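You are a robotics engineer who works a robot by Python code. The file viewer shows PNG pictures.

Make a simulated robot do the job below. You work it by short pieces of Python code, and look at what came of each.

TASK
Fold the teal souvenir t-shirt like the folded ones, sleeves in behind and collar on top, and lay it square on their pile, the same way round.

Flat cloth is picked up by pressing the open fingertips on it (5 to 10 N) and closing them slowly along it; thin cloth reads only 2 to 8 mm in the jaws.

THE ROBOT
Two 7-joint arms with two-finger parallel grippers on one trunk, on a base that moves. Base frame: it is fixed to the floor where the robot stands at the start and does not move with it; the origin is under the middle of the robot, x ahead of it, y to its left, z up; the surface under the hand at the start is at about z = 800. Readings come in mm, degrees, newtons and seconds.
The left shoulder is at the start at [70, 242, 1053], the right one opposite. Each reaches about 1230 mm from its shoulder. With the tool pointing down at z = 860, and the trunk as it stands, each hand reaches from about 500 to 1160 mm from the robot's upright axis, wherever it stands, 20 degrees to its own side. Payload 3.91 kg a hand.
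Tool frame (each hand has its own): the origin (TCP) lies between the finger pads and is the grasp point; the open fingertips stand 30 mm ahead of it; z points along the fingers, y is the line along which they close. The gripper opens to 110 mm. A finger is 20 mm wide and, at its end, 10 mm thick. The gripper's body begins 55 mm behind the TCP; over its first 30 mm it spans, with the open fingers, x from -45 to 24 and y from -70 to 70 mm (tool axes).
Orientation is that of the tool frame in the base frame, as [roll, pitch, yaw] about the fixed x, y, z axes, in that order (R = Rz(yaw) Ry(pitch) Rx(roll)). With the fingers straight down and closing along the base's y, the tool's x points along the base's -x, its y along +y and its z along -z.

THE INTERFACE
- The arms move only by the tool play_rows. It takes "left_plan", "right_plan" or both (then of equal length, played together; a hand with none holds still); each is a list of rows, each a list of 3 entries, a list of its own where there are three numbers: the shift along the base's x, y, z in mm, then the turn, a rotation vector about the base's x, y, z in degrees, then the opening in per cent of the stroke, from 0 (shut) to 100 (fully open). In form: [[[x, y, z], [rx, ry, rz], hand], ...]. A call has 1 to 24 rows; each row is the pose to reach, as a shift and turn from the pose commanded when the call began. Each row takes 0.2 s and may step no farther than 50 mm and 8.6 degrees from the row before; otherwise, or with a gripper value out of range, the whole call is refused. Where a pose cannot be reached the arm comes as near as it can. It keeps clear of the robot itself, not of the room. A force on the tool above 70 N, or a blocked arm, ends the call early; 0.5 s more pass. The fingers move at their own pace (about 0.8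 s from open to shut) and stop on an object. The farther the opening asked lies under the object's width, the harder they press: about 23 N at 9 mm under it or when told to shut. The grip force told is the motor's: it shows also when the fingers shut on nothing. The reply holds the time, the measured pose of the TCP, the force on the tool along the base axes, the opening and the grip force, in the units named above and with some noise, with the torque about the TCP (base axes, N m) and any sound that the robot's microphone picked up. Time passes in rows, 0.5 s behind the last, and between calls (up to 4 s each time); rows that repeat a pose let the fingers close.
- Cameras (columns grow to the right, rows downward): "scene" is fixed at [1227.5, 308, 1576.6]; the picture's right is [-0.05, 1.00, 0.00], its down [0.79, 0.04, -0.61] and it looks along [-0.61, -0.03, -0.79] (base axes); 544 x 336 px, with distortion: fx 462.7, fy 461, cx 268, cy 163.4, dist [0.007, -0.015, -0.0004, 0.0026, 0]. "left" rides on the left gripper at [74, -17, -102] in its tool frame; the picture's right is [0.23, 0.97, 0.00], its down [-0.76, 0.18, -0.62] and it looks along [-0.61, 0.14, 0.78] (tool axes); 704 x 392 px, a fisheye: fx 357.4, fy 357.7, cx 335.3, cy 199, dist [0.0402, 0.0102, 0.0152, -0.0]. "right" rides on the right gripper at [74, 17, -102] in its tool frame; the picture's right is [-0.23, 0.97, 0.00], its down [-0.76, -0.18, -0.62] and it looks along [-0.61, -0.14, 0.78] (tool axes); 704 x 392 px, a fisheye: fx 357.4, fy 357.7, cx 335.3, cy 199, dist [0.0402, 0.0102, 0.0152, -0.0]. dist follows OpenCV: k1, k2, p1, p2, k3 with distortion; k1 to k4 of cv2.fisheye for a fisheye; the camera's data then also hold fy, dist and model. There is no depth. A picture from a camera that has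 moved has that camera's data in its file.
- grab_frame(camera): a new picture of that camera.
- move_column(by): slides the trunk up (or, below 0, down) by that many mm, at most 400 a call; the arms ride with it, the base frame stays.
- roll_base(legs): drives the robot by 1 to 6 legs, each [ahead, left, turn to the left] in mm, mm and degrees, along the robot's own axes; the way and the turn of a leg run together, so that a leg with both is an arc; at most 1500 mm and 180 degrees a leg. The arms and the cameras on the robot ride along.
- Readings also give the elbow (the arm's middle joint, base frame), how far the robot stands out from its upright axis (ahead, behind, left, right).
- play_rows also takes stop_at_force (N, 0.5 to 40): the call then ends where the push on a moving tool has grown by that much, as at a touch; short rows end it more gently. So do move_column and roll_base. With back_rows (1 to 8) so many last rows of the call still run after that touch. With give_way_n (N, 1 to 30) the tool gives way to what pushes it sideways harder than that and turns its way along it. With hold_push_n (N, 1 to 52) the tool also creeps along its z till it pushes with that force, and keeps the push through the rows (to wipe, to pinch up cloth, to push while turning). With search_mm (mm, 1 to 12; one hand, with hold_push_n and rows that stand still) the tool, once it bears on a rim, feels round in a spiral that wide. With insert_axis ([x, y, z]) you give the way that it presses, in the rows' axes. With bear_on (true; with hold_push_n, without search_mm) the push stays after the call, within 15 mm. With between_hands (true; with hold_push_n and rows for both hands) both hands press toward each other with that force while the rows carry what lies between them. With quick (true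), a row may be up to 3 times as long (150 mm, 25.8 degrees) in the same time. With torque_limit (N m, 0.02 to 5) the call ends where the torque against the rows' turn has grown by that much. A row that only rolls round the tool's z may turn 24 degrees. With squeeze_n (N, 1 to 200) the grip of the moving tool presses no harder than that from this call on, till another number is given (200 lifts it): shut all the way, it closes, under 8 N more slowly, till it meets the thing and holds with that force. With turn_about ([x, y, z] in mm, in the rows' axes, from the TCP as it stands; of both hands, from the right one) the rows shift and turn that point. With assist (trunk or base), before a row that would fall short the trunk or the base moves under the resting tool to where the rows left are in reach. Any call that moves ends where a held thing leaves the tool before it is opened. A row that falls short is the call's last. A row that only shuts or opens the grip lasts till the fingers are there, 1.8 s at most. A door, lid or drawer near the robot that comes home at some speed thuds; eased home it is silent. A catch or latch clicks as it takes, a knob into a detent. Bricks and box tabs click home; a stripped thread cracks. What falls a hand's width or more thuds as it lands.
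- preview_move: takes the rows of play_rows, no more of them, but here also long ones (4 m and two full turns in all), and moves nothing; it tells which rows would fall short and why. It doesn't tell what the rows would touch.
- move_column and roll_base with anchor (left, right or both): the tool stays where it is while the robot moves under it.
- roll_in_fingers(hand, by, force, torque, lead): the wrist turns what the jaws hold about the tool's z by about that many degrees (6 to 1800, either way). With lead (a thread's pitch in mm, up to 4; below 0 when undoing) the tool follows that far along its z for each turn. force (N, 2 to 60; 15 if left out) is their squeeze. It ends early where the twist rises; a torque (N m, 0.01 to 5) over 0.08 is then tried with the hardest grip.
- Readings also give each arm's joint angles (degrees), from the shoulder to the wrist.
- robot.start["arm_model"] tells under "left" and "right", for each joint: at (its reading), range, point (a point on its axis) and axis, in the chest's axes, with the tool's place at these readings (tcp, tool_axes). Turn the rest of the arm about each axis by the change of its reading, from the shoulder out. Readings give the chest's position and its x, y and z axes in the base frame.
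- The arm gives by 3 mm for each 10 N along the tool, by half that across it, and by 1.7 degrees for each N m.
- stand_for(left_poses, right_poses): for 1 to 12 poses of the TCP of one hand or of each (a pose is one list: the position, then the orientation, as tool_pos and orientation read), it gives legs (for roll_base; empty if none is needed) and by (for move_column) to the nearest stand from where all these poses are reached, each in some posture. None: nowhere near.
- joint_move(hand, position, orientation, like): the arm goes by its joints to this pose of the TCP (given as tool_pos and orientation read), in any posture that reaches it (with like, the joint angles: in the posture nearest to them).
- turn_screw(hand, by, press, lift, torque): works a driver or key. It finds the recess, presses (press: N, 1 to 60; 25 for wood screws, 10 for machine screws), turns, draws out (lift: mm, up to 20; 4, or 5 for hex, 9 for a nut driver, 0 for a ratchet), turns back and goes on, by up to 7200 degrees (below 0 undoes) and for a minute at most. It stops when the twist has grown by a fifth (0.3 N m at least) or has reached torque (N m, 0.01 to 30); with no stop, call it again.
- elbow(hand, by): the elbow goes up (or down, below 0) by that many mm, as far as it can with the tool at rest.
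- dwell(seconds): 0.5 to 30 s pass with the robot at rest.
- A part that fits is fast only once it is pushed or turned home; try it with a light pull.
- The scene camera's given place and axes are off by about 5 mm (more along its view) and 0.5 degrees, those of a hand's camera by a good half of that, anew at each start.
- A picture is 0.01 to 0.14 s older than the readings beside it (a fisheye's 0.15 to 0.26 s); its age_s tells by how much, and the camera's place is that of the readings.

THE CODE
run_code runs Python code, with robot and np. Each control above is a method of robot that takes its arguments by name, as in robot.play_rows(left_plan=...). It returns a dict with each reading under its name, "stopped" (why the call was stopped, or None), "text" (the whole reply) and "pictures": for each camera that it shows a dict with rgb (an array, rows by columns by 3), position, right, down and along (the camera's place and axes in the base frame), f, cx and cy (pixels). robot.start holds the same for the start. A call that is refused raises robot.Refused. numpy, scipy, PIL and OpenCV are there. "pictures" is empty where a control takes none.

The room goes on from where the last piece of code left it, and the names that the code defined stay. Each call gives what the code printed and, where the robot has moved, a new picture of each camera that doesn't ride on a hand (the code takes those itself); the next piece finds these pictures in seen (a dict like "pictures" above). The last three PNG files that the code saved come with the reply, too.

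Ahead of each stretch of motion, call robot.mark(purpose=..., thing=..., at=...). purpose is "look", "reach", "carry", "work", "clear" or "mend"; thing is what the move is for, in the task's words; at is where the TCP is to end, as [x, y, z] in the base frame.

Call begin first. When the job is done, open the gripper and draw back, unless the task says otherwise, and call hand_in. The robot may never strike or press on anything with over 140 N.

Request:
begin()

```text
The code runs in /workdir/runs/start0.
clock: 0.0
left_tool_pos: [577.3, 537.2, 1091.0]
left_orientation: [180.0, -0.1, 180.0]
left_contact_force: [0.0, 0.0, 0.0]
left_torque: [0.0, 0.0, 0.0]
left_gripper_width: 110.0
left_grasp_force: 0.1
left_joint angles: [152.1, 79.9, -130.8, 115.1, 107.1, -104.6, 33.7]
left_elbow: [149.0, 770.0, 1150.0]
right_tool_pos: [702.0, 64.2, 1134.3]
right_orientation: [-179.9, 0.0, 180.0]
right_contact_force: [0.0, 0.0, 0.0]
right_torque: [0.0, 0.0, 0.0]
right_gripper_width: 110.0
right_grasp_force: 0.0
right_joint angles: [112.7, 22.2, -88.3, 97.2, -68.1, 97.1, -103.3]
right_elbow: [544.0, -413.0, 1253.0]
trunk travel left (down, up): [-498.0, 442.0]
robot x, y, heading: [-2.8, -1.1, -0.1]
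stands out: [760.0, 270.0, 860.0, 480.0]
chest position: [8.5, 4.0, 1052.6]
chest axes: [[1.0, -0.0002, -0.0081], [0.0001, 1.0, -0.0038], [0.0081, 0.0038, 1.0]]
at 0 s; pictures: scene
```

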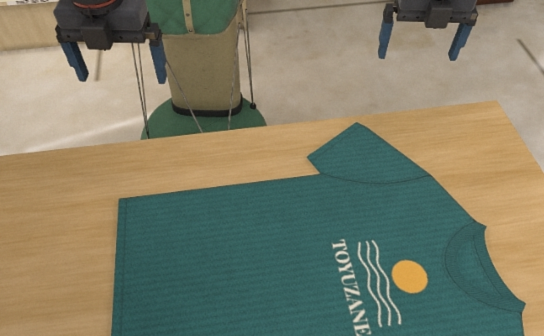

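```python
from PIL import Image
import cv2
print(robot.start.keys())
for k,v in robot.start.items():
    if k not in('pictures','text'): print(k,v)
P={}
for c in ['scene','left','right']:
    r=robot.grab_frame(camera=c)
    p=r['pictures'][c]; P[c]=p
    print(c,{k:v for k,v in p.items() if k!='rgb'})
    Image.fromarray(p['rgb']).resize((p['rgb'].shape[1]*2,p['rgb'].shape[0]*2),Image.LANCZOS).save(c+'.png')
```

```text
dict_keys(['stopped', 'text', 'clock', 'left_tool_pos', 'left_orientation', 'left_contact_force', 'left_torque', 'left_gripper_width', 'left_grasp_force', 'left_joint angles', 'left_elbow', 'right_tool_pos', 'right_orientation', 'right_contact_force', 'right_torque', 'right_gripper_width', 'right_grasp_force', 'right_joint angles', 'right_elbow', 'trunk travel left (down, up)', 'robot x, y, heading', 'stands out', 'chest position', 'chest axes', 'pictures', 'arm_model'])
stopped None
clock 0.0
left_tool_pos [577.3, 537.2, 1091.0]
left_orientation [180.0, -0.1, 180.0]
left_contact_force [0.0, 0.0, 0.0]
left_torque [0.0, 0.0, 0.0]
left_gripper_width 110.0
left_grasp_force 0.1
left_joint angles [152.1, 79.9, -130.8, 115.1, 107.1, -104.6, 33.7]
left_elbow [149.0, 770.0, 1150.0]
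right_tool_pos [702.0, 64.2, 1134.3]
right_orientation [-179.9, 0.0, 180.0]
right_contact_force [0.0, 0.0, 0.0]
right_torque [0.0, 0.0, 0.0]
right_gripper_width 110.0
right_grasp_force 0.0
right_joint angles [112.7, 22.2, -88.3, 97.2, -68.1, 97.1, -103.3]
right_elbow [544.0, -413.0, 1253.0]
trunk travel left (down, up) [-498.0, 442.0]
robot x, y, heading [-2.8, -1.1, -0.1]
stands out [760.0, 270.0, 860.0, 480.0]
chest position [8.5, 4.0, 1052.6]
chest axes [[1.0, -0.0002, -0.0081], [0.0001, 1.0, -0.0038], [0.0081, 0.0038, 1.0]]
arm_model {'left': {'at': [152.14, 79.92, -130.75, 115.12, 107.07, -104.56, 33.67], 'range': [[-66.0, 170.0], [-23.0, 147.0], [-147.0, 147.0], [2.0, 144.0], [-164.0, 164.0], [-115.0, 115.0], [-172.0, 172.0]], 'point': [[61.4, 151.9, 1.8], [61.4, 238.5, 2.1], [74.5, 398.1, 28.0], [139.2, 765.7, 101.6], [284.5, 710.5, 154.1], [556.5, 527.5, 242.3], [557.3, 528.0, 187.3]], 'axis': [[0.0, -1.0, -0.0038], [-0.8879, -0.0018, 0.4601], [-0.0805, -0.984, -0.1591], [0.3769, 0.1178, -0.9187], [-0.8013, 0.539, -0.2596], [-0.5548, -0.8319, -0.0148], [-0.0153, -0.0076, 0.9999]], 'slides': [False, False, False, False, False, False, False], 'tcp': [559.4, 529.0, 52.3], 'tool_axes': [[-0.9999, 0.0007, -0.0152], [0.0006, 1.0, 0.0076], [0.0153, 0.0076, -0.9999]]}, 'right': {'at': [112.7, 22.23, -88.27, 97.15, -68.12, 97.1, -103.35], 'range': [[-66.0, 170.0], [-23.0, 147.0], [-147.0, 147.0], [2.0, 144.0], [-164.0, 164.0], [-115.0, 115.0], [-172.0, 172.0]], 'point': [[61.5, -159.9, 0.6], [61.5, -246.5, 0.3], [199.5, -308.1, 59.2], [534.2, -417.5, 203.2], [603.4, -273.1, 238.7], [680.4, 54.4, 284.0], [681.3, 54.7, 229.0]], 'axis': [[0.0, -1.0, -0.0038], [0.3934, 0.0035, -0.9194], [0.8511, -0.3796, 0.3627], [-0.4037, -0.0315, 0.9143], [0.2271, 0.9647, 0.1335], [-0.9729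, 0.2309, -0.014], [0.0159, 0.0064, -0.9999]], 'slides': [False, False, False, False, False, False, False], 'tcp': [683.5, 55.6, 94.0], 'tool_axes': [[-0.9999, 0.0001, -0.0159], [0.0, 1.0, 0.0064], [0.0159, 0.0064, -0.9999]]}}
scene {'position': array([1227.5,  308. , 1576.6]), 'right': array([-0.0454,  0.999 ,  0.    ]), 'down': array([ 0.7888,  0.0359, -0.6136]), 'along': array([-0.613 , -0.0279, -0.7896]), 'f': 462.7, 'cx': 268.0, 'cy': 163.4, 'fy': 461.0, 'dist': array([ 0.007 , -0.015 , -0.0004,  0.0026,  0.    ]), 'model': 'radial', 'age_s': 0.101}
left {'position': array([ 504.4,  519.5, 1192.8]), 'right': array([-2.250e-01,  9.743e-01,  6.000e-04]), 'down': array([0.7614, 0.1753, 0.6242]), 'along': array([ 0.6081,  0.1409, -0.7812]), 'f': 357.4, 'cx': 335.3, 'cy': 199.0, 'fy': 357.7, 'dist': array([ 0.0402,  0.0102,  0.0152, -0.    ]), 'model': 'fisheye', 'age_s': 0.199}
right {'position': array([ 627.9,   81.5, 1237.1]), 'right': array([2.290e-01, 9.734e-01, 2.000e-04]), 'down': array([ 0.7602, -0.1789,  0.6246]), 'along': array([ 0.608 , -0.1428, -0.781 ]), 'f': 357.4, 'cx': 335.3, 'cy': 199.0, 'fy': 357.7, 'dist': array([ 0.0402,  0.0102,  0.0152, -0.    ]), 'model': 'fisheye', 'age_s': 0.161}
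at 0 s; pictures: scene.png, left.png, right.png
```

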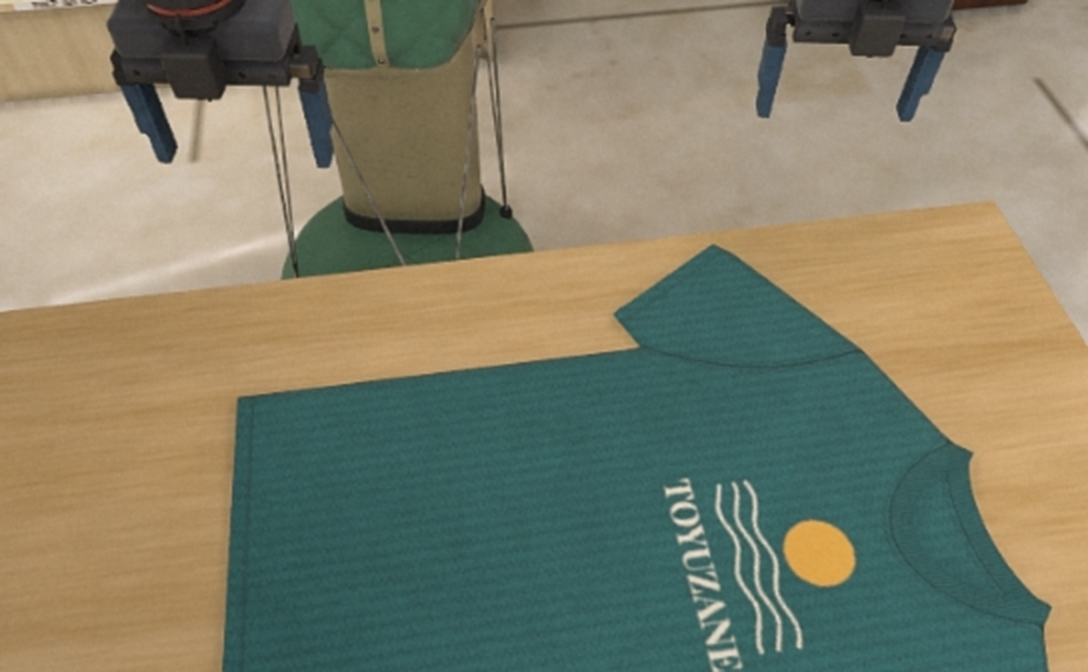

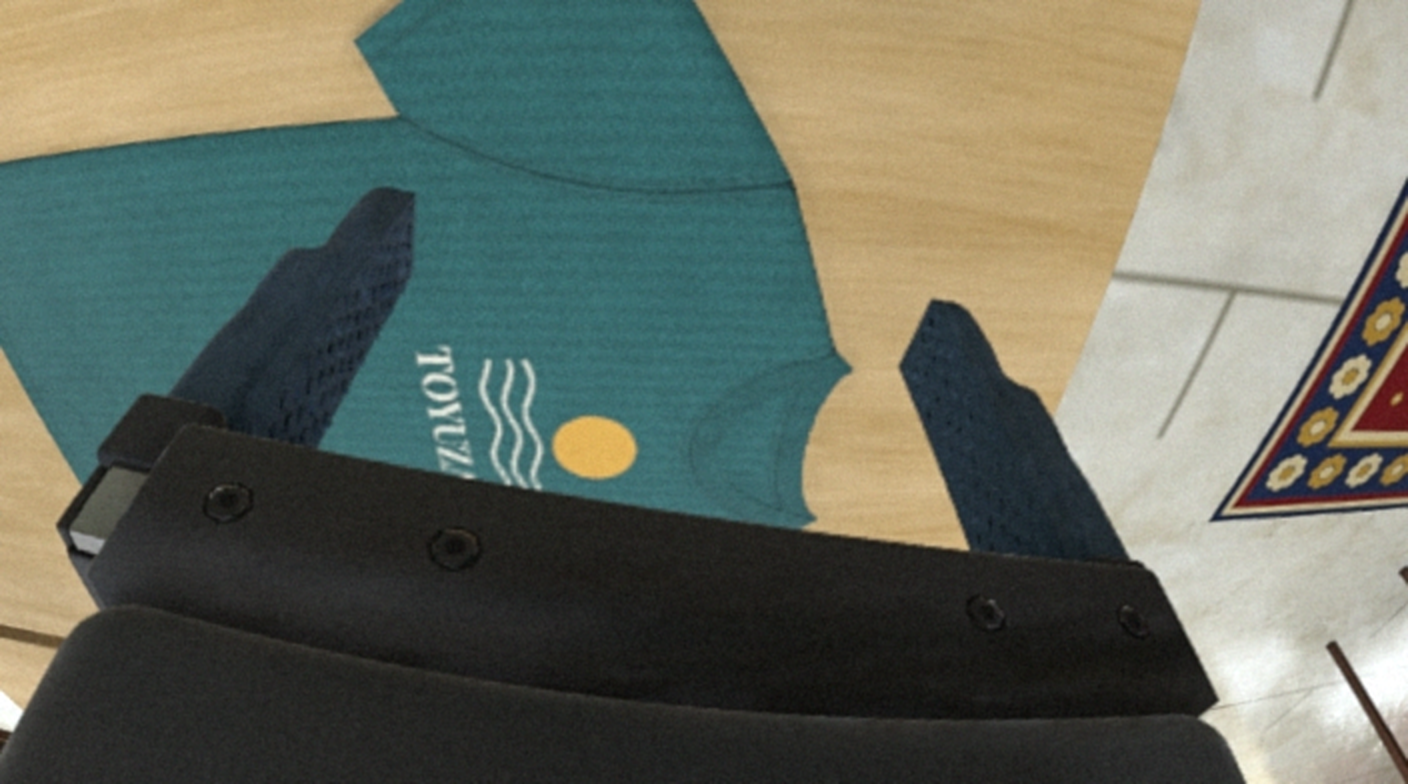

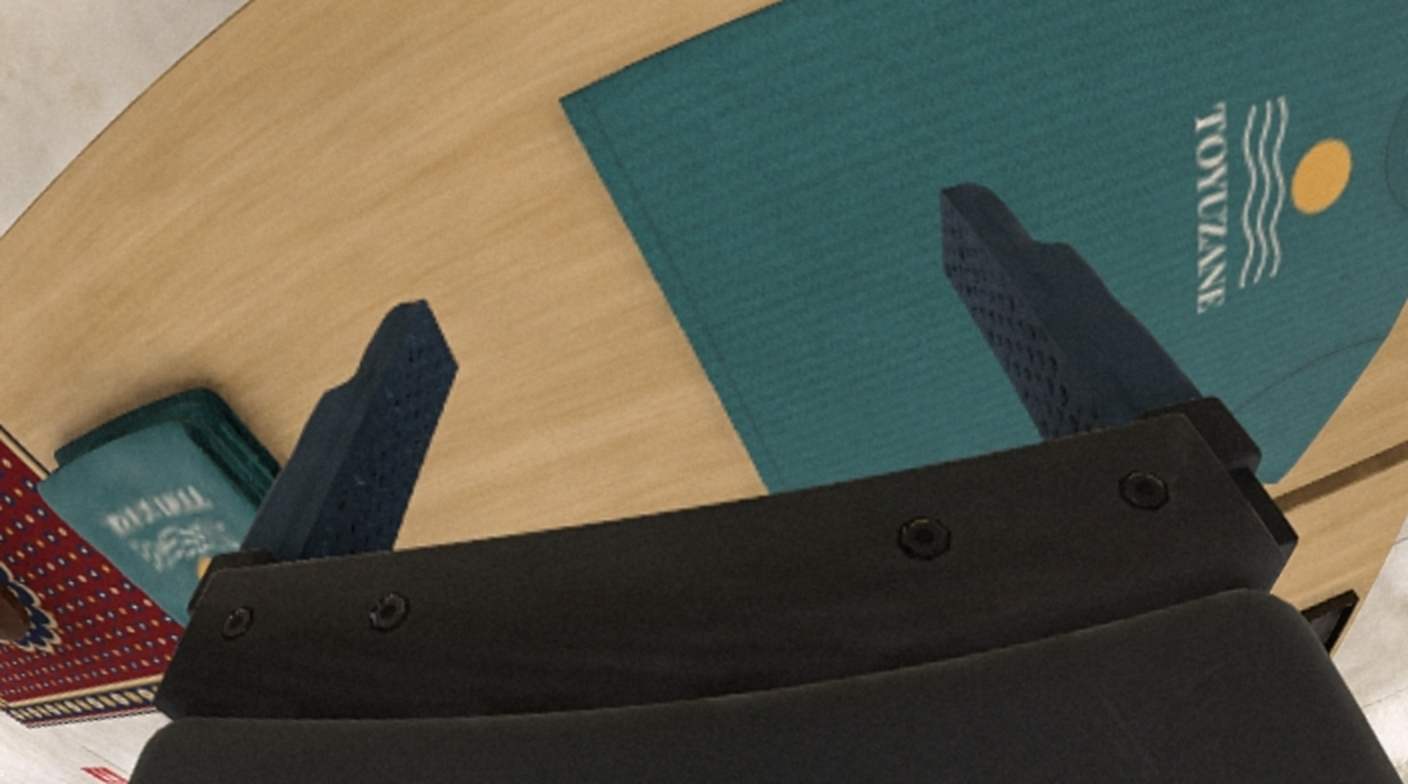

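```python
from PIL import ImageDraw
def proj(p,X):
    X=np.asarray(X,float); d=X-p['position']
    x=d@p['right']; y=d@p['down']; z=d@p['along']
    k=p['dist']
    if p['model']=='fisheye':
        r=np.hypot(x,y); th=np.arctan2(r,z)
        td=th*(1+k[0]*th**2+k[1]*th**4+k[2]*th**6+k[3]*th**8)
        s=td/np.maximum(r,1e-9)
        u=p['f']*x*s+p['cx']; v=p['fy']*y*s+p['cy']; ok=th<1.35
    else:
        zz=np.maximum(z,1e-6); a=x/zz; b=y/zz; r2=a*a+b*b
        g=1+k[0]*r2+k[1]*r2**2+k[4]*r2**3
        u=p['f']*(a*g+2*k[2]*a*b+k[3]*(r2+2*a*a))+p['cx']; v=p['fy']*(b*g+k[2]*(r2+2*b*b)+2*k[3]*a*b)+p['cy']; ok=(z>0)&(r2<1.5)
    return u,v,ok
def ray(p,u,v):
    K=np.array([[p['f'],0,p['cx']],[0,p['fy'],p['cy']],[0,0,1.]])
    pt=np.array([[[u,v]]],float)
    if p['model']=='fisheye':
        a=(u-p['cx'])/p['f']; b=(v-p['cy'])/p['fy']; td=np.hypot(a,b); th=td; k=p['dist']
        for i in range(30):
            f=th*(1+k[0]*th**2+k[1]*th**4+k[2]*th**6+k[3]*th**8)-td
            th-=f/(1+3*k[0]*th**2+5*k[1]*th**4+7*k[2]*th**6+9*k[3]*th**8)
        d=np.sin(th)*(a*p['right']+b*p['down'])/max(td,1e-9)+np.cos(th)*p['along']
    else:
        a,b=cv2.undistortPoints(pt,K,np.array(p['dist']))[0,0]
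        d=a*p['right']+b*p['down']+p['along']
    return d/np.linalg.norm(d)
def hit(p,u,v,z=800):
    d=ray(p,u,v); return p['position']+d*(z-p['position'][2])/d[2]
def ortho(p,xr=(250,1400),yr=(-800,900),z=800,s=1.0,grid=100,name=None):
    # picture: up=+x, left=+y (as seen by the robot from above)
    xs=np.arange(xr[1],xr[0],-1/s); ys=np.arange(yr[1],yr[0],-1/s)
    Y,X=np.meshgrid(ys,xs); G=np.stack([X,Y,np.full_like(X,z)],-1)
    u,v,ok=proj(p,G); u=np.where(ok,u,-10); v=np.where(ok,v,-10)
    im=cv2.remap(p['rgb'],u.astype('f4'),v.astype('f4'),cv2.INTER_CUBIC)
    I=Image.fromarray(im); D=ImageDraw.Draw(I,'RGBA')
    if grid:
        for x in range(int(np.ceil(xr[0]/grid))*grid,int(xr[1]),grid):
            r=(xr[1]-x)*s; D.line([(0,r),(I.width,r)],fill=(255,255,255,70)); D.text((2,r+1),str(x),fill=(255,40,40,255))
        for y in range(int(np.ceil(yr[0]/grid))*grid,int(yr[1]),grid):
            c=(yr[1]-y)*s; D.line([(c,0),(c,I.height)],fill=(255,255,255,70)); D.text((c+2,2),str(y),fill=(255,40,40,255))
    if name: I.save(name)
    return I
P0=dict(P)
for c in P: ortho(P[c],s=0.8,name='o_'+c+'.png')
```

```text
at 0 s; pictures: o_scene.png, o_left.png, o_right.png
```

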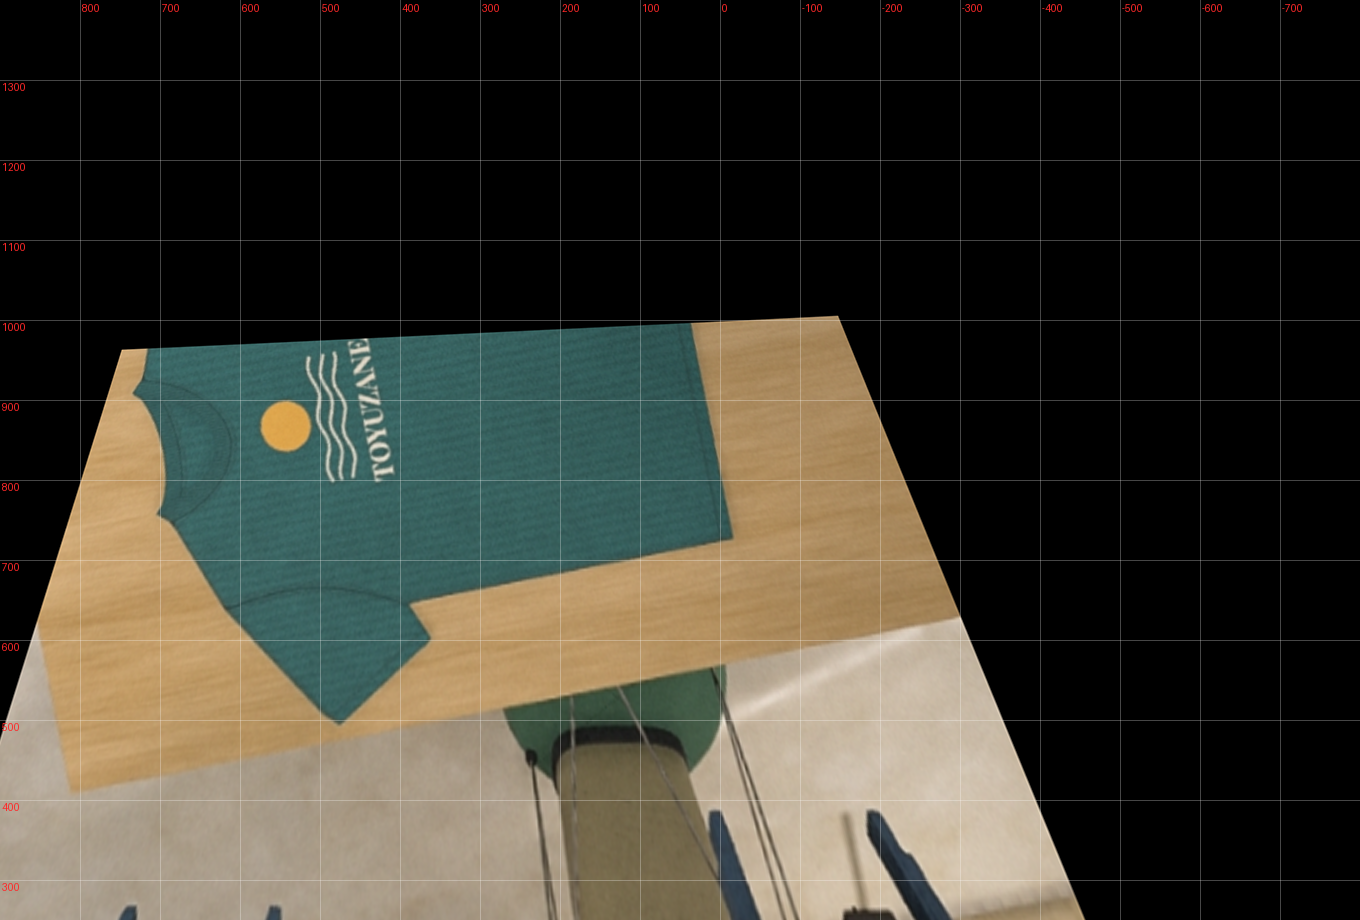

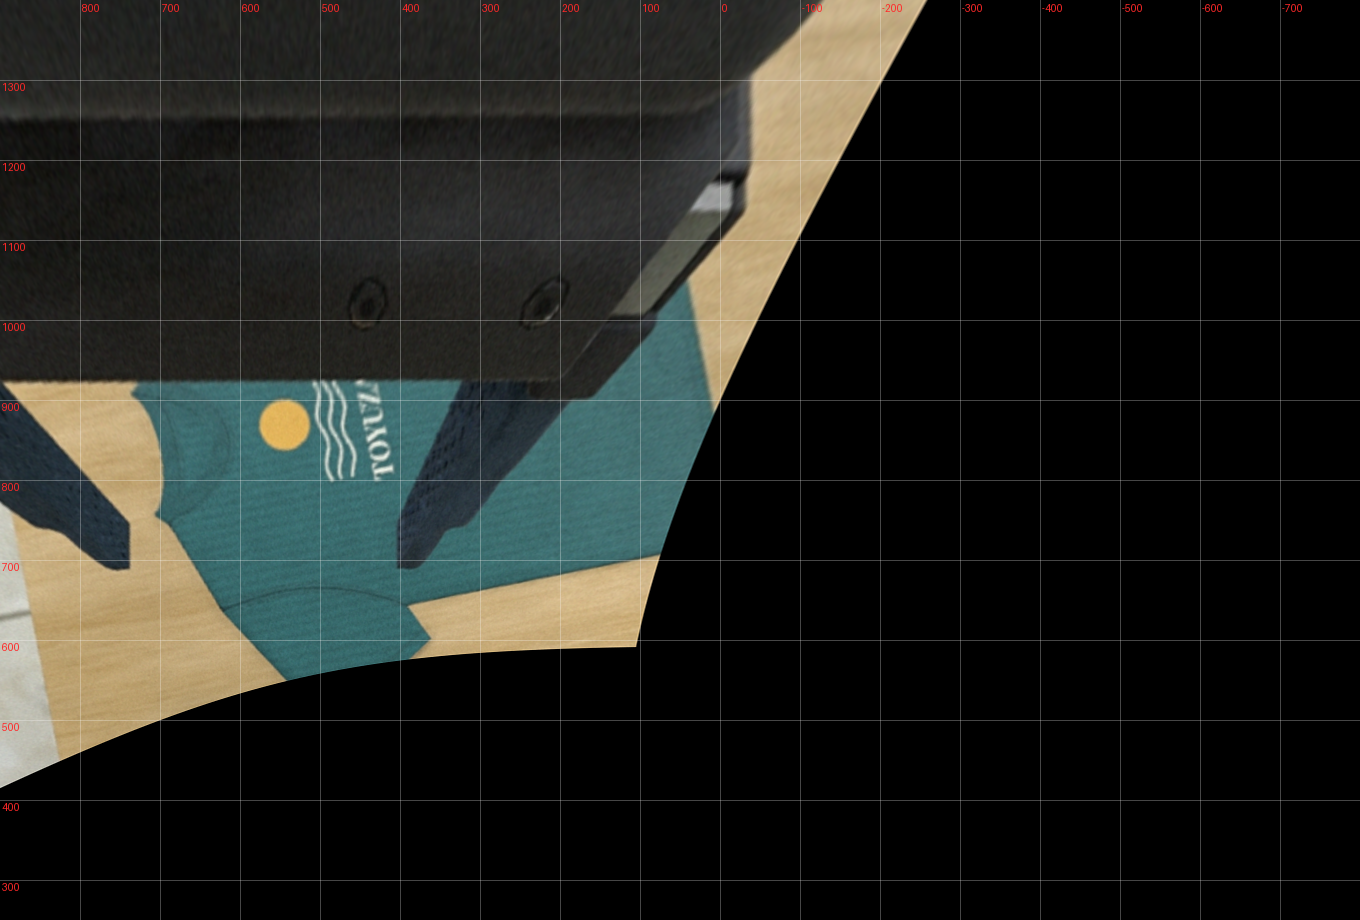

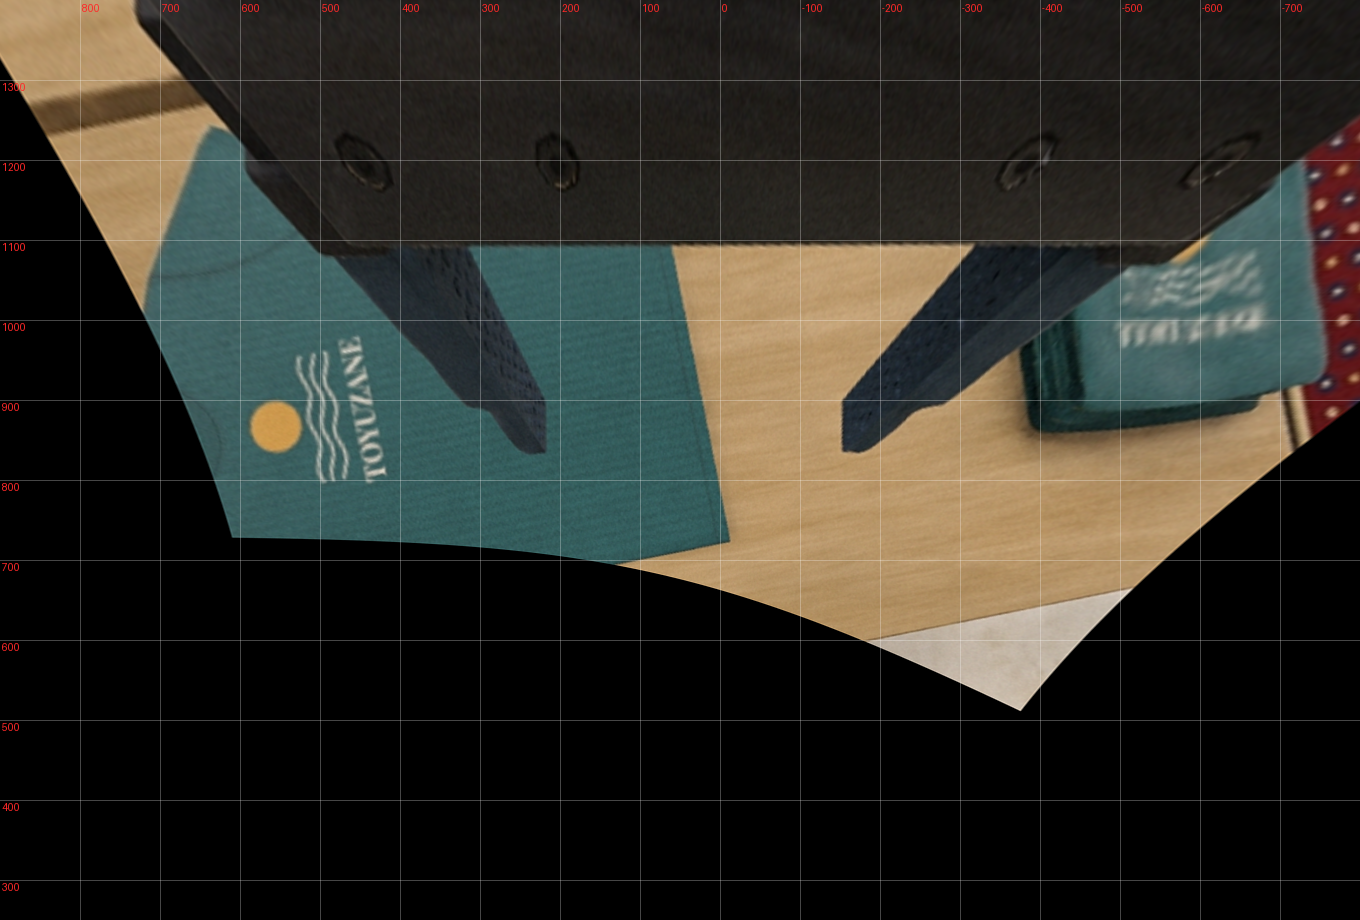

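```python
from scipy.spatial.transform import Rotation as Rot
ps=P0['scene']
e1=hit(ps,0,311/2); e2=hit(ps,993/2,202/2)
print('edge',e1,e2,np.degrees(np.arctan2(e1[0]-e2[0],e2[1]-e1[1])))
pts={'hemN':(238,398),'armpitN':(640,347),'slvN1':(614,315),'slvN2':(714,244),'shN':(862,351),'colN':(973,453),'colF':(1051,606),'neckN':(950,443),'neckF':(1046,624),'hem2':(223,668),'sun':(820,552)}
W={k:hit(ps,a/2-.25,b/2-.25) for k,(a,b) in pts.items()}
d=W['armpitN']-W['hemN']; print('side ang',np.degrees(np.arctan2(-d[0],d[1])))
d=W['hem2']-W['hemN']; print('hem ang',np.degrees(np.arctan2(d[1],d[0])))
d=W['colF']-W['colN']; print('col ang',np.degrees(np.arctan2(d[1],d[0])))
TH=np.radians(11.2)
U=np.array([np.cos(TH),np.sin(TH),0]); V=np.array([-np.sin(TH),np.cos(TH),0]); Z=np.array([0,0,1.])
def T(u,v,z): return u*U+v*V+z*Z
def uv(X): X=np.asarray(X,float); return np.array([X@U,X@V,X[2]]).round(1)
for k in W: print(k,uv(W[k]))
print('edge',uv(e1),uv(e2))
def orthoT(p,ur=(500,1450),vr=(-950,800),z=800,s=0.8,grid=100,name=None):
    us=np.arange(ur[1],ur[0],-1/s); vs=np.arange(vr[1],vr[0],-1/s)
    B,A=np.meshgrid(vs,us); G=A[...,None]*U+B[...,None]*V+z*Z
    u,v,ok=proj(p,G); u=np.where(ok,u,-10); v=np.where(ok,v,-10)
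    im=cv2.remap(p['rgb'],u.astype('f4'),v.astype('f4'),cv2.INTER_CUBIC)
    I=Image.fromarray(im); D=ImageDraw.Draw(I,'RGBA')
    if grid:
        for x in range(int(np.ceil(ur[0]/grid))*grid,int(ur[1]),grid):
            r=(ur[1]-x)*s; D.line([(0,r),(I.width,r)],fill=(255,255,255,60)); D.text((2,r+1),str(x),fill=(255,40,40,255))
        for y in range(int(np.ceil(vr[0]/grid))*grid,int(vr[1]),grid):
            c=(vr[1]-y)*s; D.line([(c,0),(c,I.height)],fill=(255,255,255,60)); D.text((c+2,2),str(y),fill=(255,40,40,255))
    if name: I.save(name)
    return I
orthoT(ps,ur=(520,1150),vr=(-300,750),s=1.3,grid=50,name='a.png')
orthoT(P0['right'],ur=(650,1200),vr=(-950,-400),z=850,s=1.6,grid=50,name='b.png')
Image.fromarray(P0['right']['rgb'][170:340,0:170]).resize((1020,1020),Image.BICUBIC).save('c.png')
def Rtool(xdir,zdir=(0,0,-1)):
    z=np.array(zdir,float); z/=np.linalg.norm(z); x=np.array(xdir,float); x=x-z*(x@z); x/=np.linalg.norm(x)
    return Rot.from_matrix(np.stack([x,np.cross(z,x),z],1))
def pose(p,R): return [*map(float,p),*map(float,R.as_euler('xyz',degrees=True))]
s,c=np.sin(np.radians(30)),np.cos(np.radians(30))
for xl in (V,-V):
  for xr in (V,-V):
    L=[pose(T(820,480,830),Rtool(xl)),pose(T(1080,480,1070),Rtool(xl)),pose(T(835,480,840),Rtool(xl,s*U-c*Z)),pose(T(1100,480,830),Rtool(xl)),pose(T(840,480,1070),Rtool(xl)),pose(T(1085,480,840),Rtool(xl,-s*U-c*Z))]
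    R_=[pose(T(820,-135,830),Rtool(xr)),pose(T(1080,-135,1070),Rtool(xr)),pose(T(835,-135,840),Rtool(xr,s*U-c*Z)),pose(T(1100,-135,830),Rtool(xr)),pose(T(840,-135,1070),Rtool(xr)),pose(T(1085,-135,840),Rtool(xr,-s*U-c*Z))]
    print(xl@V,xr@V,robot.stand_for(left_poses=L,right_poses=R_)['text'])
```

```text
edge [ 629.41466853 -299.40148002  800.        ] [412.73801323 811.41453042 800.        ] 11.037564721124838
side ang 11.53139490547648
hem ang 11.185950500462646
col ang 11.31539023642267
hemN [ 711.6 -156.2  800. ]
armpitN [709.2 256.9 800. ]
slvN1 [663.  238.6 800. ]
slvN2 [578.  372.2 800. ]
shN [748.8 483.5 800. ]
colN [881.1 544.  800. ]
colF [1034.   544.3  800. ]
neckN [867.3 527.  800. ]
neckF [1048.1  532.5  800. ]
hem2 [ 982.4 -156.3  800. ]
sun [956.9 365.5 800. ]
edge [ 559.3 -416.   800. ] [562.5 715.8 800. ]
0.9999999999999999 0.9999999999999999 legs: [[300.0, 75.0, 0.0]]
by: 0.0
0.9999999999999999 -0.9999999999999999 legs: [[300.0, 75.0, 0.0]]
by: 0.0
-0.9999999999999999 0.9999999999999999 legs: [[300.0, 75.0, 0.0]]
by: 0.0
-0.9999999999999999 -0.9999999999999999 legs: [[300.0, 75.0, 0.0]]
by: 0.0
at 0 s; pictures: scene, a.png, b.png, c.png
```

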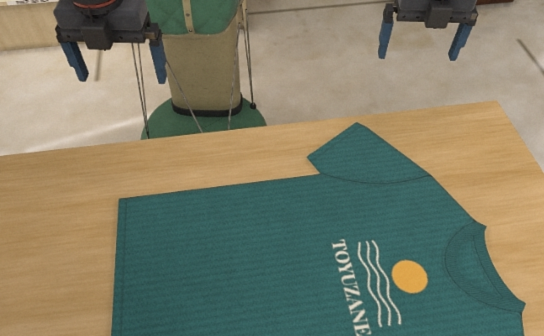

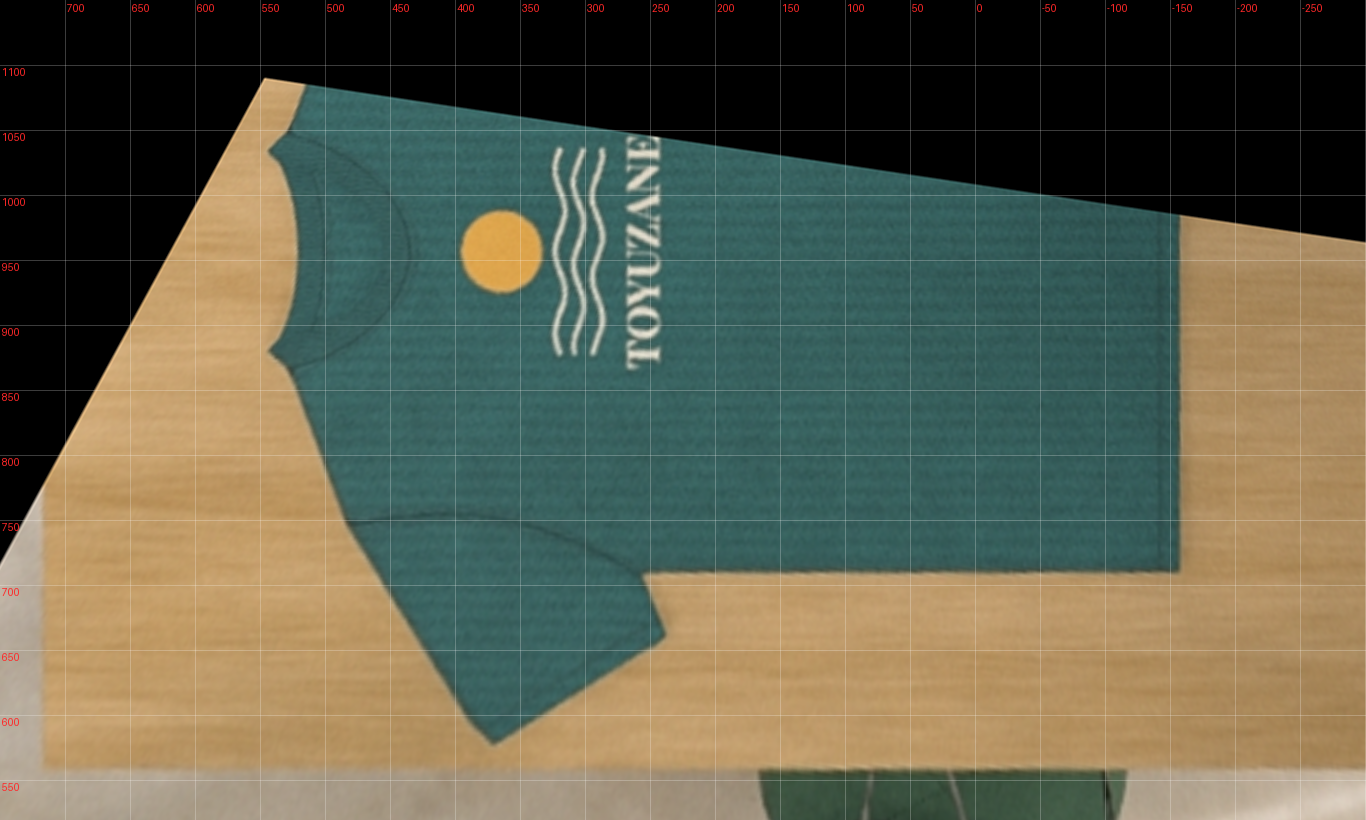

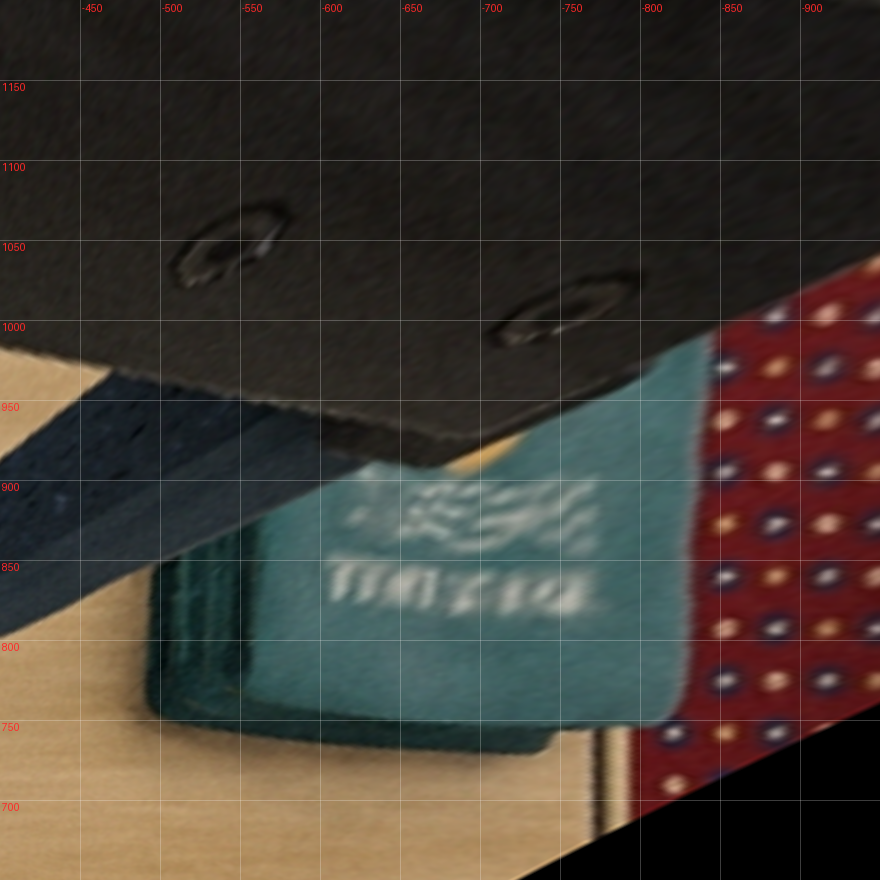

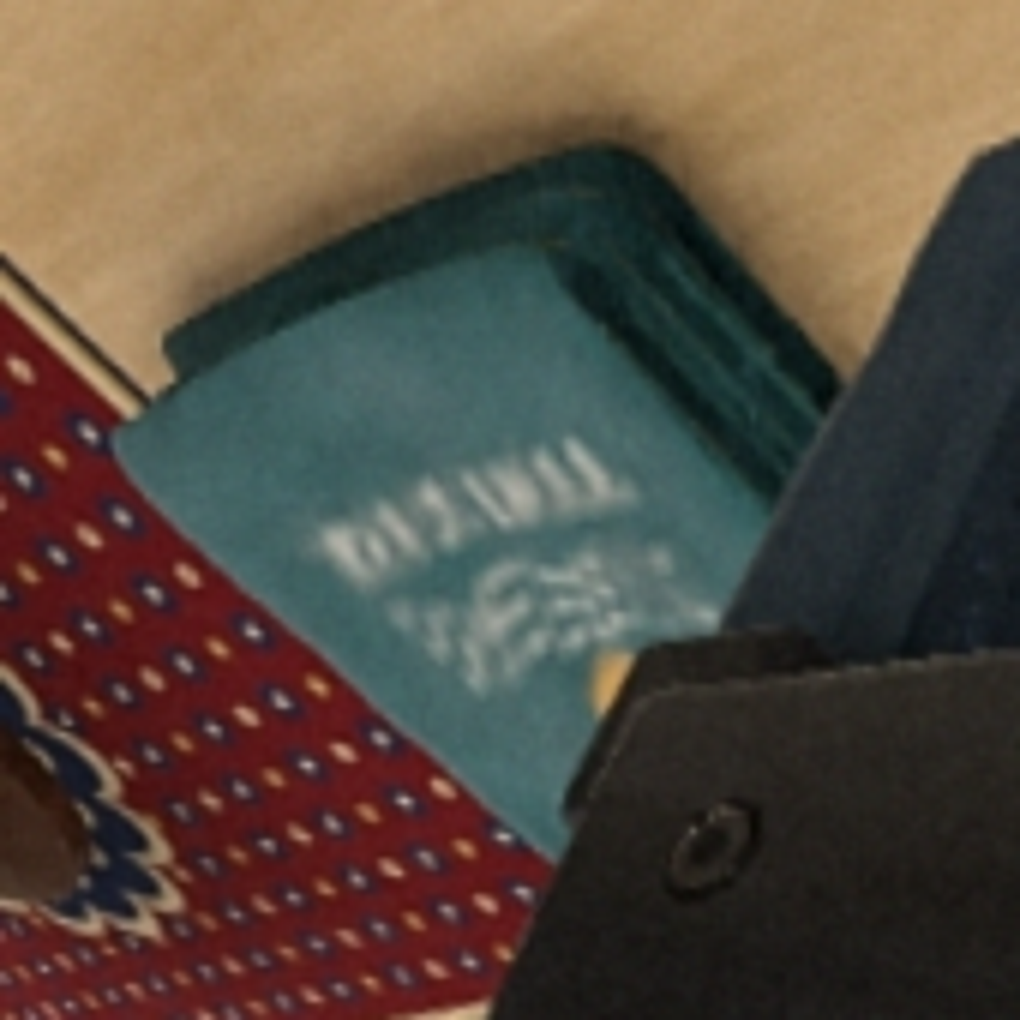

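```python
def show(r):
    print('stopped:',r['stopped'],'clock',r['clock'])
    for h in('left','right'):
        print(h,'uvz',uv(r[h+'_tool_pos']),'ori',r[h+'_orientation'],'F',uv(r[h+'_contact_force']),'w',r[h+'_gripper_width'],'gf',r[h+'_grasp_force'],'elb',uv(r[h+'_elbow']),'q',r[h+'_joint angles'])
    global last; last=r
def grab(cs=('scene','left','right')):
    return {c:robot.grab_frame(camera=c)['pictures'][c] for c in cs}
def big(p,name,k=2):
    Image.fromarray(p['rgb']).resize((int(p['rgb'].shape[1]*k),int(p['rgb'].shape[0]*k)),Image.LANCZOS).save(name)
robot.mark(purpose='reach',thing='teal souvenir t-shirt',at=T(820,-135,830).tolist())
r=robot.roll_base(legs=[[182,192,11.3]])
print(r['text']); show(r)
P1=grab()
big(P1['right'],'a.png'); orthoT(P1['right'],name='b.png'); orthoT(P1['left'],name='c.png')
```

```text
clock: 2.8
left_tool_pos: [622.4, 849.0, 1090.8]
left_orientation: [-179.9, -0.1, -169.0]
left_contact_force: [0.4, -0.1, 0.1]
left_torque: [0.02, 0.06, 0.0]
left_gripper_width: 110.0
left_grasp_force: 0.0
left_joint angles: [152.1, 79.9, -130.7, 115.1, 107.1, -104.6, 33.7]
left_elbow: [157.0, 995.0, 1150.0]
right_tool_pos: [835.6, 408.7, 1134.0]
right_orientation: [-179.9, -0.1, -168.9]
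right_contact_force: [0.2, -0.1, 0.0]
right_torque: [0.0, 0.03, 0.01]
right_gripper_width: 110.0
right_grasp_force: 0.0
right_joint angles: [112.7, 22.2, -88.3, 97.2, -68.1, 97.2, -103.3]
right_elbow: [773.0, -90.0, 1253.0]
trunk travel left (down, up): [-498.0, 442.0]
robot x, y, heading: [162.1, 210.6, 10.9]
stands out: [760.0, 270.0, 860.0, 480.0]
chest position: [166.9, 216.3, 1052.6]
chest axes: [[0.9813, 0.1921, -0.0081], [-0.1921, 0.9814, -0.0039], [0.0072, 0.0054, 1.0]]
stopped: None clock 2.8
left uvz [ 775.5  711.9 1090.8] ori [-179.9, -0.1, -169.0] F [ 0.4 -0.2  0.1] w 110.0 gf 0.0 elb [ 347.3  945.6 1150. ] q [152.1, 79.9, -130.7, 115.1, 107.1, -104.6, 33.7]
right uvz [ 899.1  238.6 1134. ] ori [-179.9, -0.1, -168.9] F [ 0.2 -0.1  0. ] w 110.0 gf 0.0 elb [ 740.8 -238.4 1253. ] q [112.7, 22.2, -88.3, 97.2, -68.1, 97.2, -103.3]
at 3 s; pictures: scene, a.png, b.png, c.png
```

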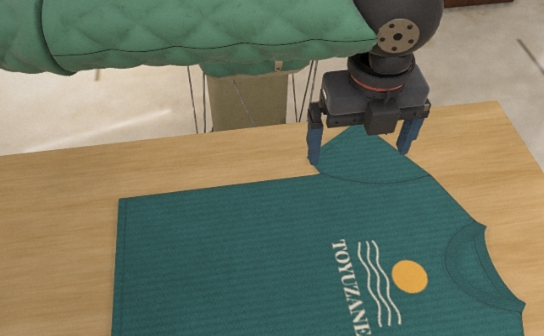

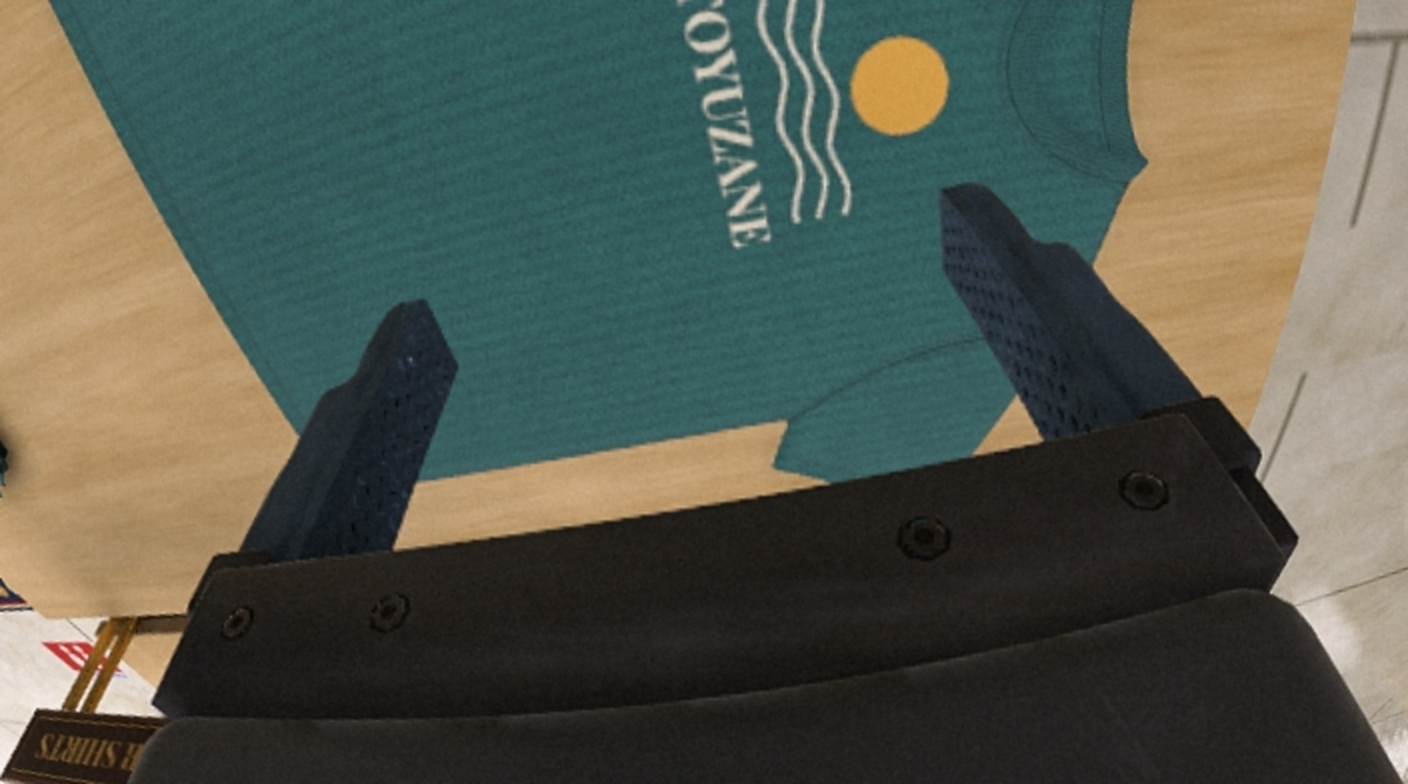

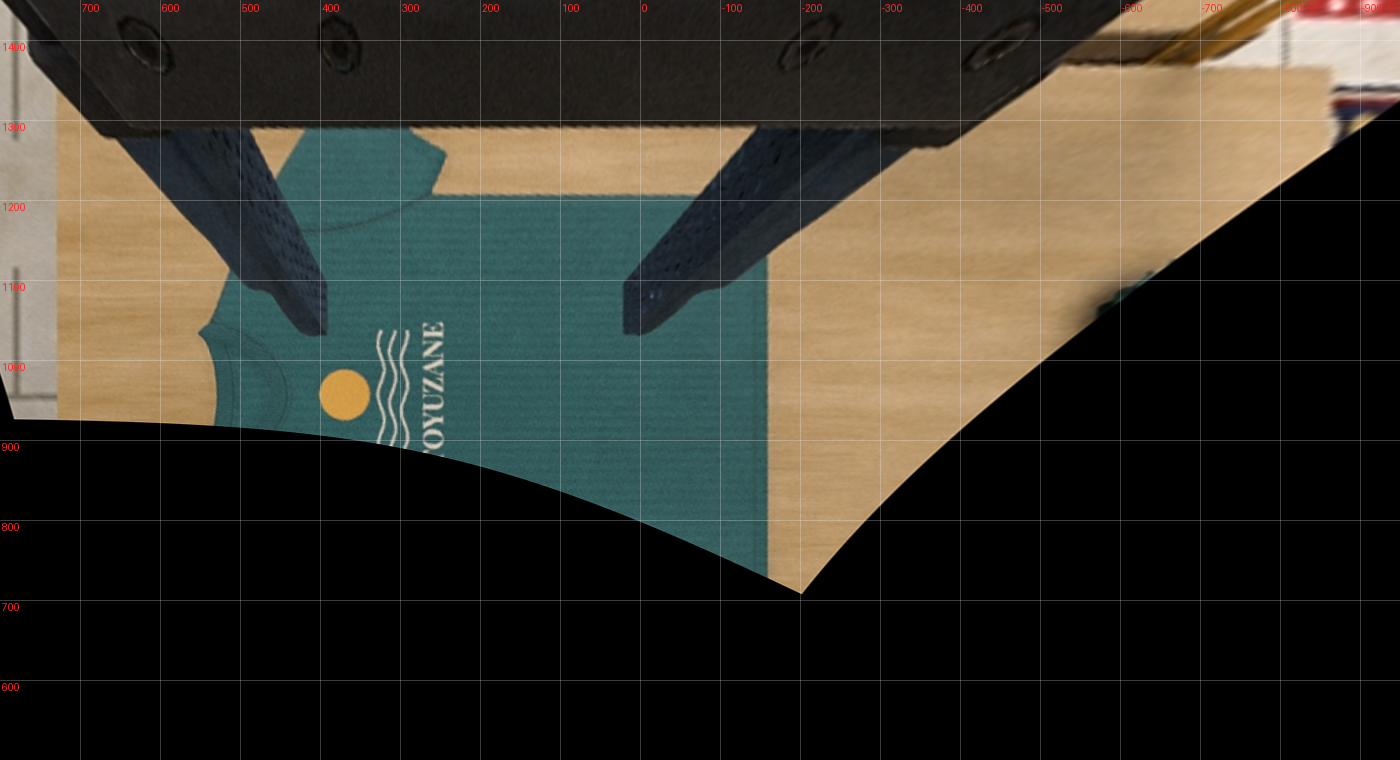

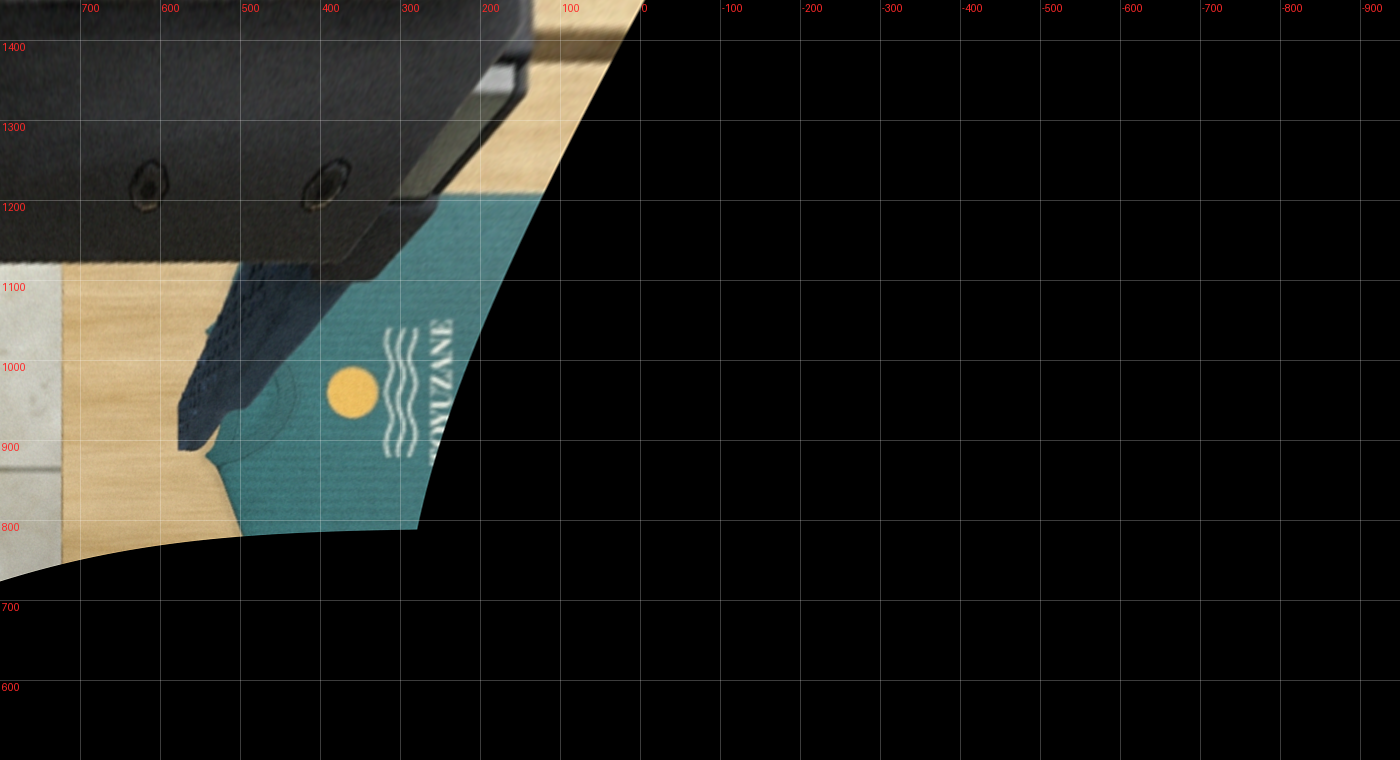

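```python
from scipy.spatial.transform import Slerp
from scipy.interpolate import PchipInterpolator
def cur(h,r=None):
    r=r or last
    return np.array(r[h+'_tool_pos'],float),Rot.from_euler('xyz',r[h+'_orientation'],degrees=True)
GR={'left':100.,'right':100.}
def mkrows(h,wps,ns,ease=True,start=None):
    # wps: list of (pos,R,grip); ns: rows per segment
    p0,R0=start or cur(h)
    t=np.concatenate([[0],np.cumsum(ns)]).astype(float)
    Ps=np.array([p0]+[w[0] for w in wps]); Rs=Rot.concatenate([R0]+[w[1] for w in wps]); Gs=[GR[h]]+[w[2] for w in wps]
    tt=np.arange(1,int(t[-1])+1).astype(float)
    f=PchipInterpolator(t,Ps) if len(wps)>1 else (lambda x:np.array([p0+(Ps[1]-p0)*a/t[-1] for a in x]))
    pp=f(tt); RR=Slerp(t,Rs)(tt); gg=np.interp(tt,t,Gs)
    return [[(pp[i]-p0).round(2).tolist(),np.degrees((RR[i]*R0.inv()).as_rotvec()).round(2).tolist(),float(round(gg[i],1))] for i in range(len(tt))]
def steps(rows):
    p=np.array([[0,0,0]]+[r[0] for r in rows]); R=Rot.from_rotvec(np.radians([[0,0,0]]+[r[1] for r in rows]))
    return round(float(np.linalg.norm(np.diff(p,axis=0),axis=1).max()),1), round(float(np.degrees((R[1:]*R[:-1].inv()).magnitude()).max()),1)
def play(L=None,R=None,**k):
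    a={}
    if L is not None: a['left_plan']=L
    if R is not None: a['right_plan']=R
    r=robot.play_rows(**a,**k)
    if L is not None: GR['left']=L[-1][2]
    if R is not None: GR['right']=R[-1][2]
    show(r); return r
def prev(L=None,R=None):
    a={}
    if L is not None: a['left_plan']=L; print('L steps',steps(L),len(L))
    if R is not None: a['right_plan']=R; print('R steps',steps(R),len(R))
    print(robot.preview_move(**a)['text'])
def yawR(deg): return Rot.from_rotvec(np.radians(deg)*Z)*Rtool(-U)
fw=np.cos(np.radians(78))*U-np.sin(np.radians(78))*V
Rlook=Rtool(-fw,np.sin(np.radians(27))*fw-np.cos(np.radians(27))*Z)
L=mkrows('left',[(T(805,540,1010),yawR(-70),75)],[11])
R=mkrows('right',[(T(830,-135,1090),Rlook,100)],[11])
prev(L,R)
# whole fold in long rows
s,c=np.sin(np.radians(30)),np.cos(np.radians(30))
def chain(v): return [(T(820,v,835),Rtool(V),50),(T(1080,v,1070),Rtool(V),0),(T(835,v,845),Rtool(V,s*U-c*Z),0),(T(800,v,920),Rtool(V,s*U-c*Z),50),(T(1095,v,900),Rtool(V),50),(T(1095,v,835),Rtool(V),50),(T(840,v,1070),Rtool(V),0),(T(1085,v,845),Rtool(V,-s*U-c*Z),0),(T(1120,v,900),Rtool(V,-s*U-c*Z),0)]
prev(mkrows('left',[(T(805,540,1010),yawR(-70),75)]+chain(480),[1]*10),mkrows('right',[(T(830,-135,1090),Rlook,100)]+chain(-135),[1]*10))
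```

```text
L steps (17.5, 6.4) 11
R steps (34.8, 7.4) 11
every row is in reach
L steps (350.5, 69.8) 10
R steps (382.5, 81.7) 10
every row is in reach
at 3 s; pictures: scene
```

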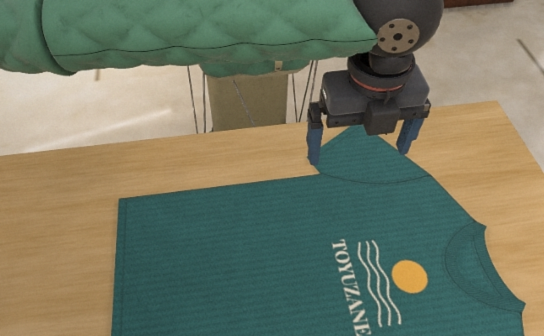

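```python
robot.mark(purpose='reach',thing='teal souvenir t-shirt',at=T(820,-135,833).tolist())
r=play(L,R)
robot.dwell if False else None
P2=grab()
big(P2['right'],'a.png'); orthoT(P2['right'],ur=(650,1250),vr=(-950,-400),z=850,s=1.6,grid=50,name='b.png'); big(P2['left'],'c.png')
```

```text
stopped: None clock 6.0
left uvz [ 803.5  539.4 1012.2] ori [179.9, -0.1, 121.4] F [ 0.4 -0.6 -0.2] w 82.5 gf 0.1 elb [ 454.4  905.  1199. ] q [132.9, 67.6, -121.0, 123.1, 107.3, -89.5, -18.6]
right uvz [ 828.7 -136.6 1091.2] ori [-179.8, 27.0, 113.3] F [-0.3  0.4 -0.6] w 110.0 gf 0.1 elb [ 533.  -474.6 1292. ] q [134.5, 52.1, -117.6, 121.2, -81.2, 105.3, -42.4]
at 6 s; pictures: scene, a.png, b.png, c.png
```

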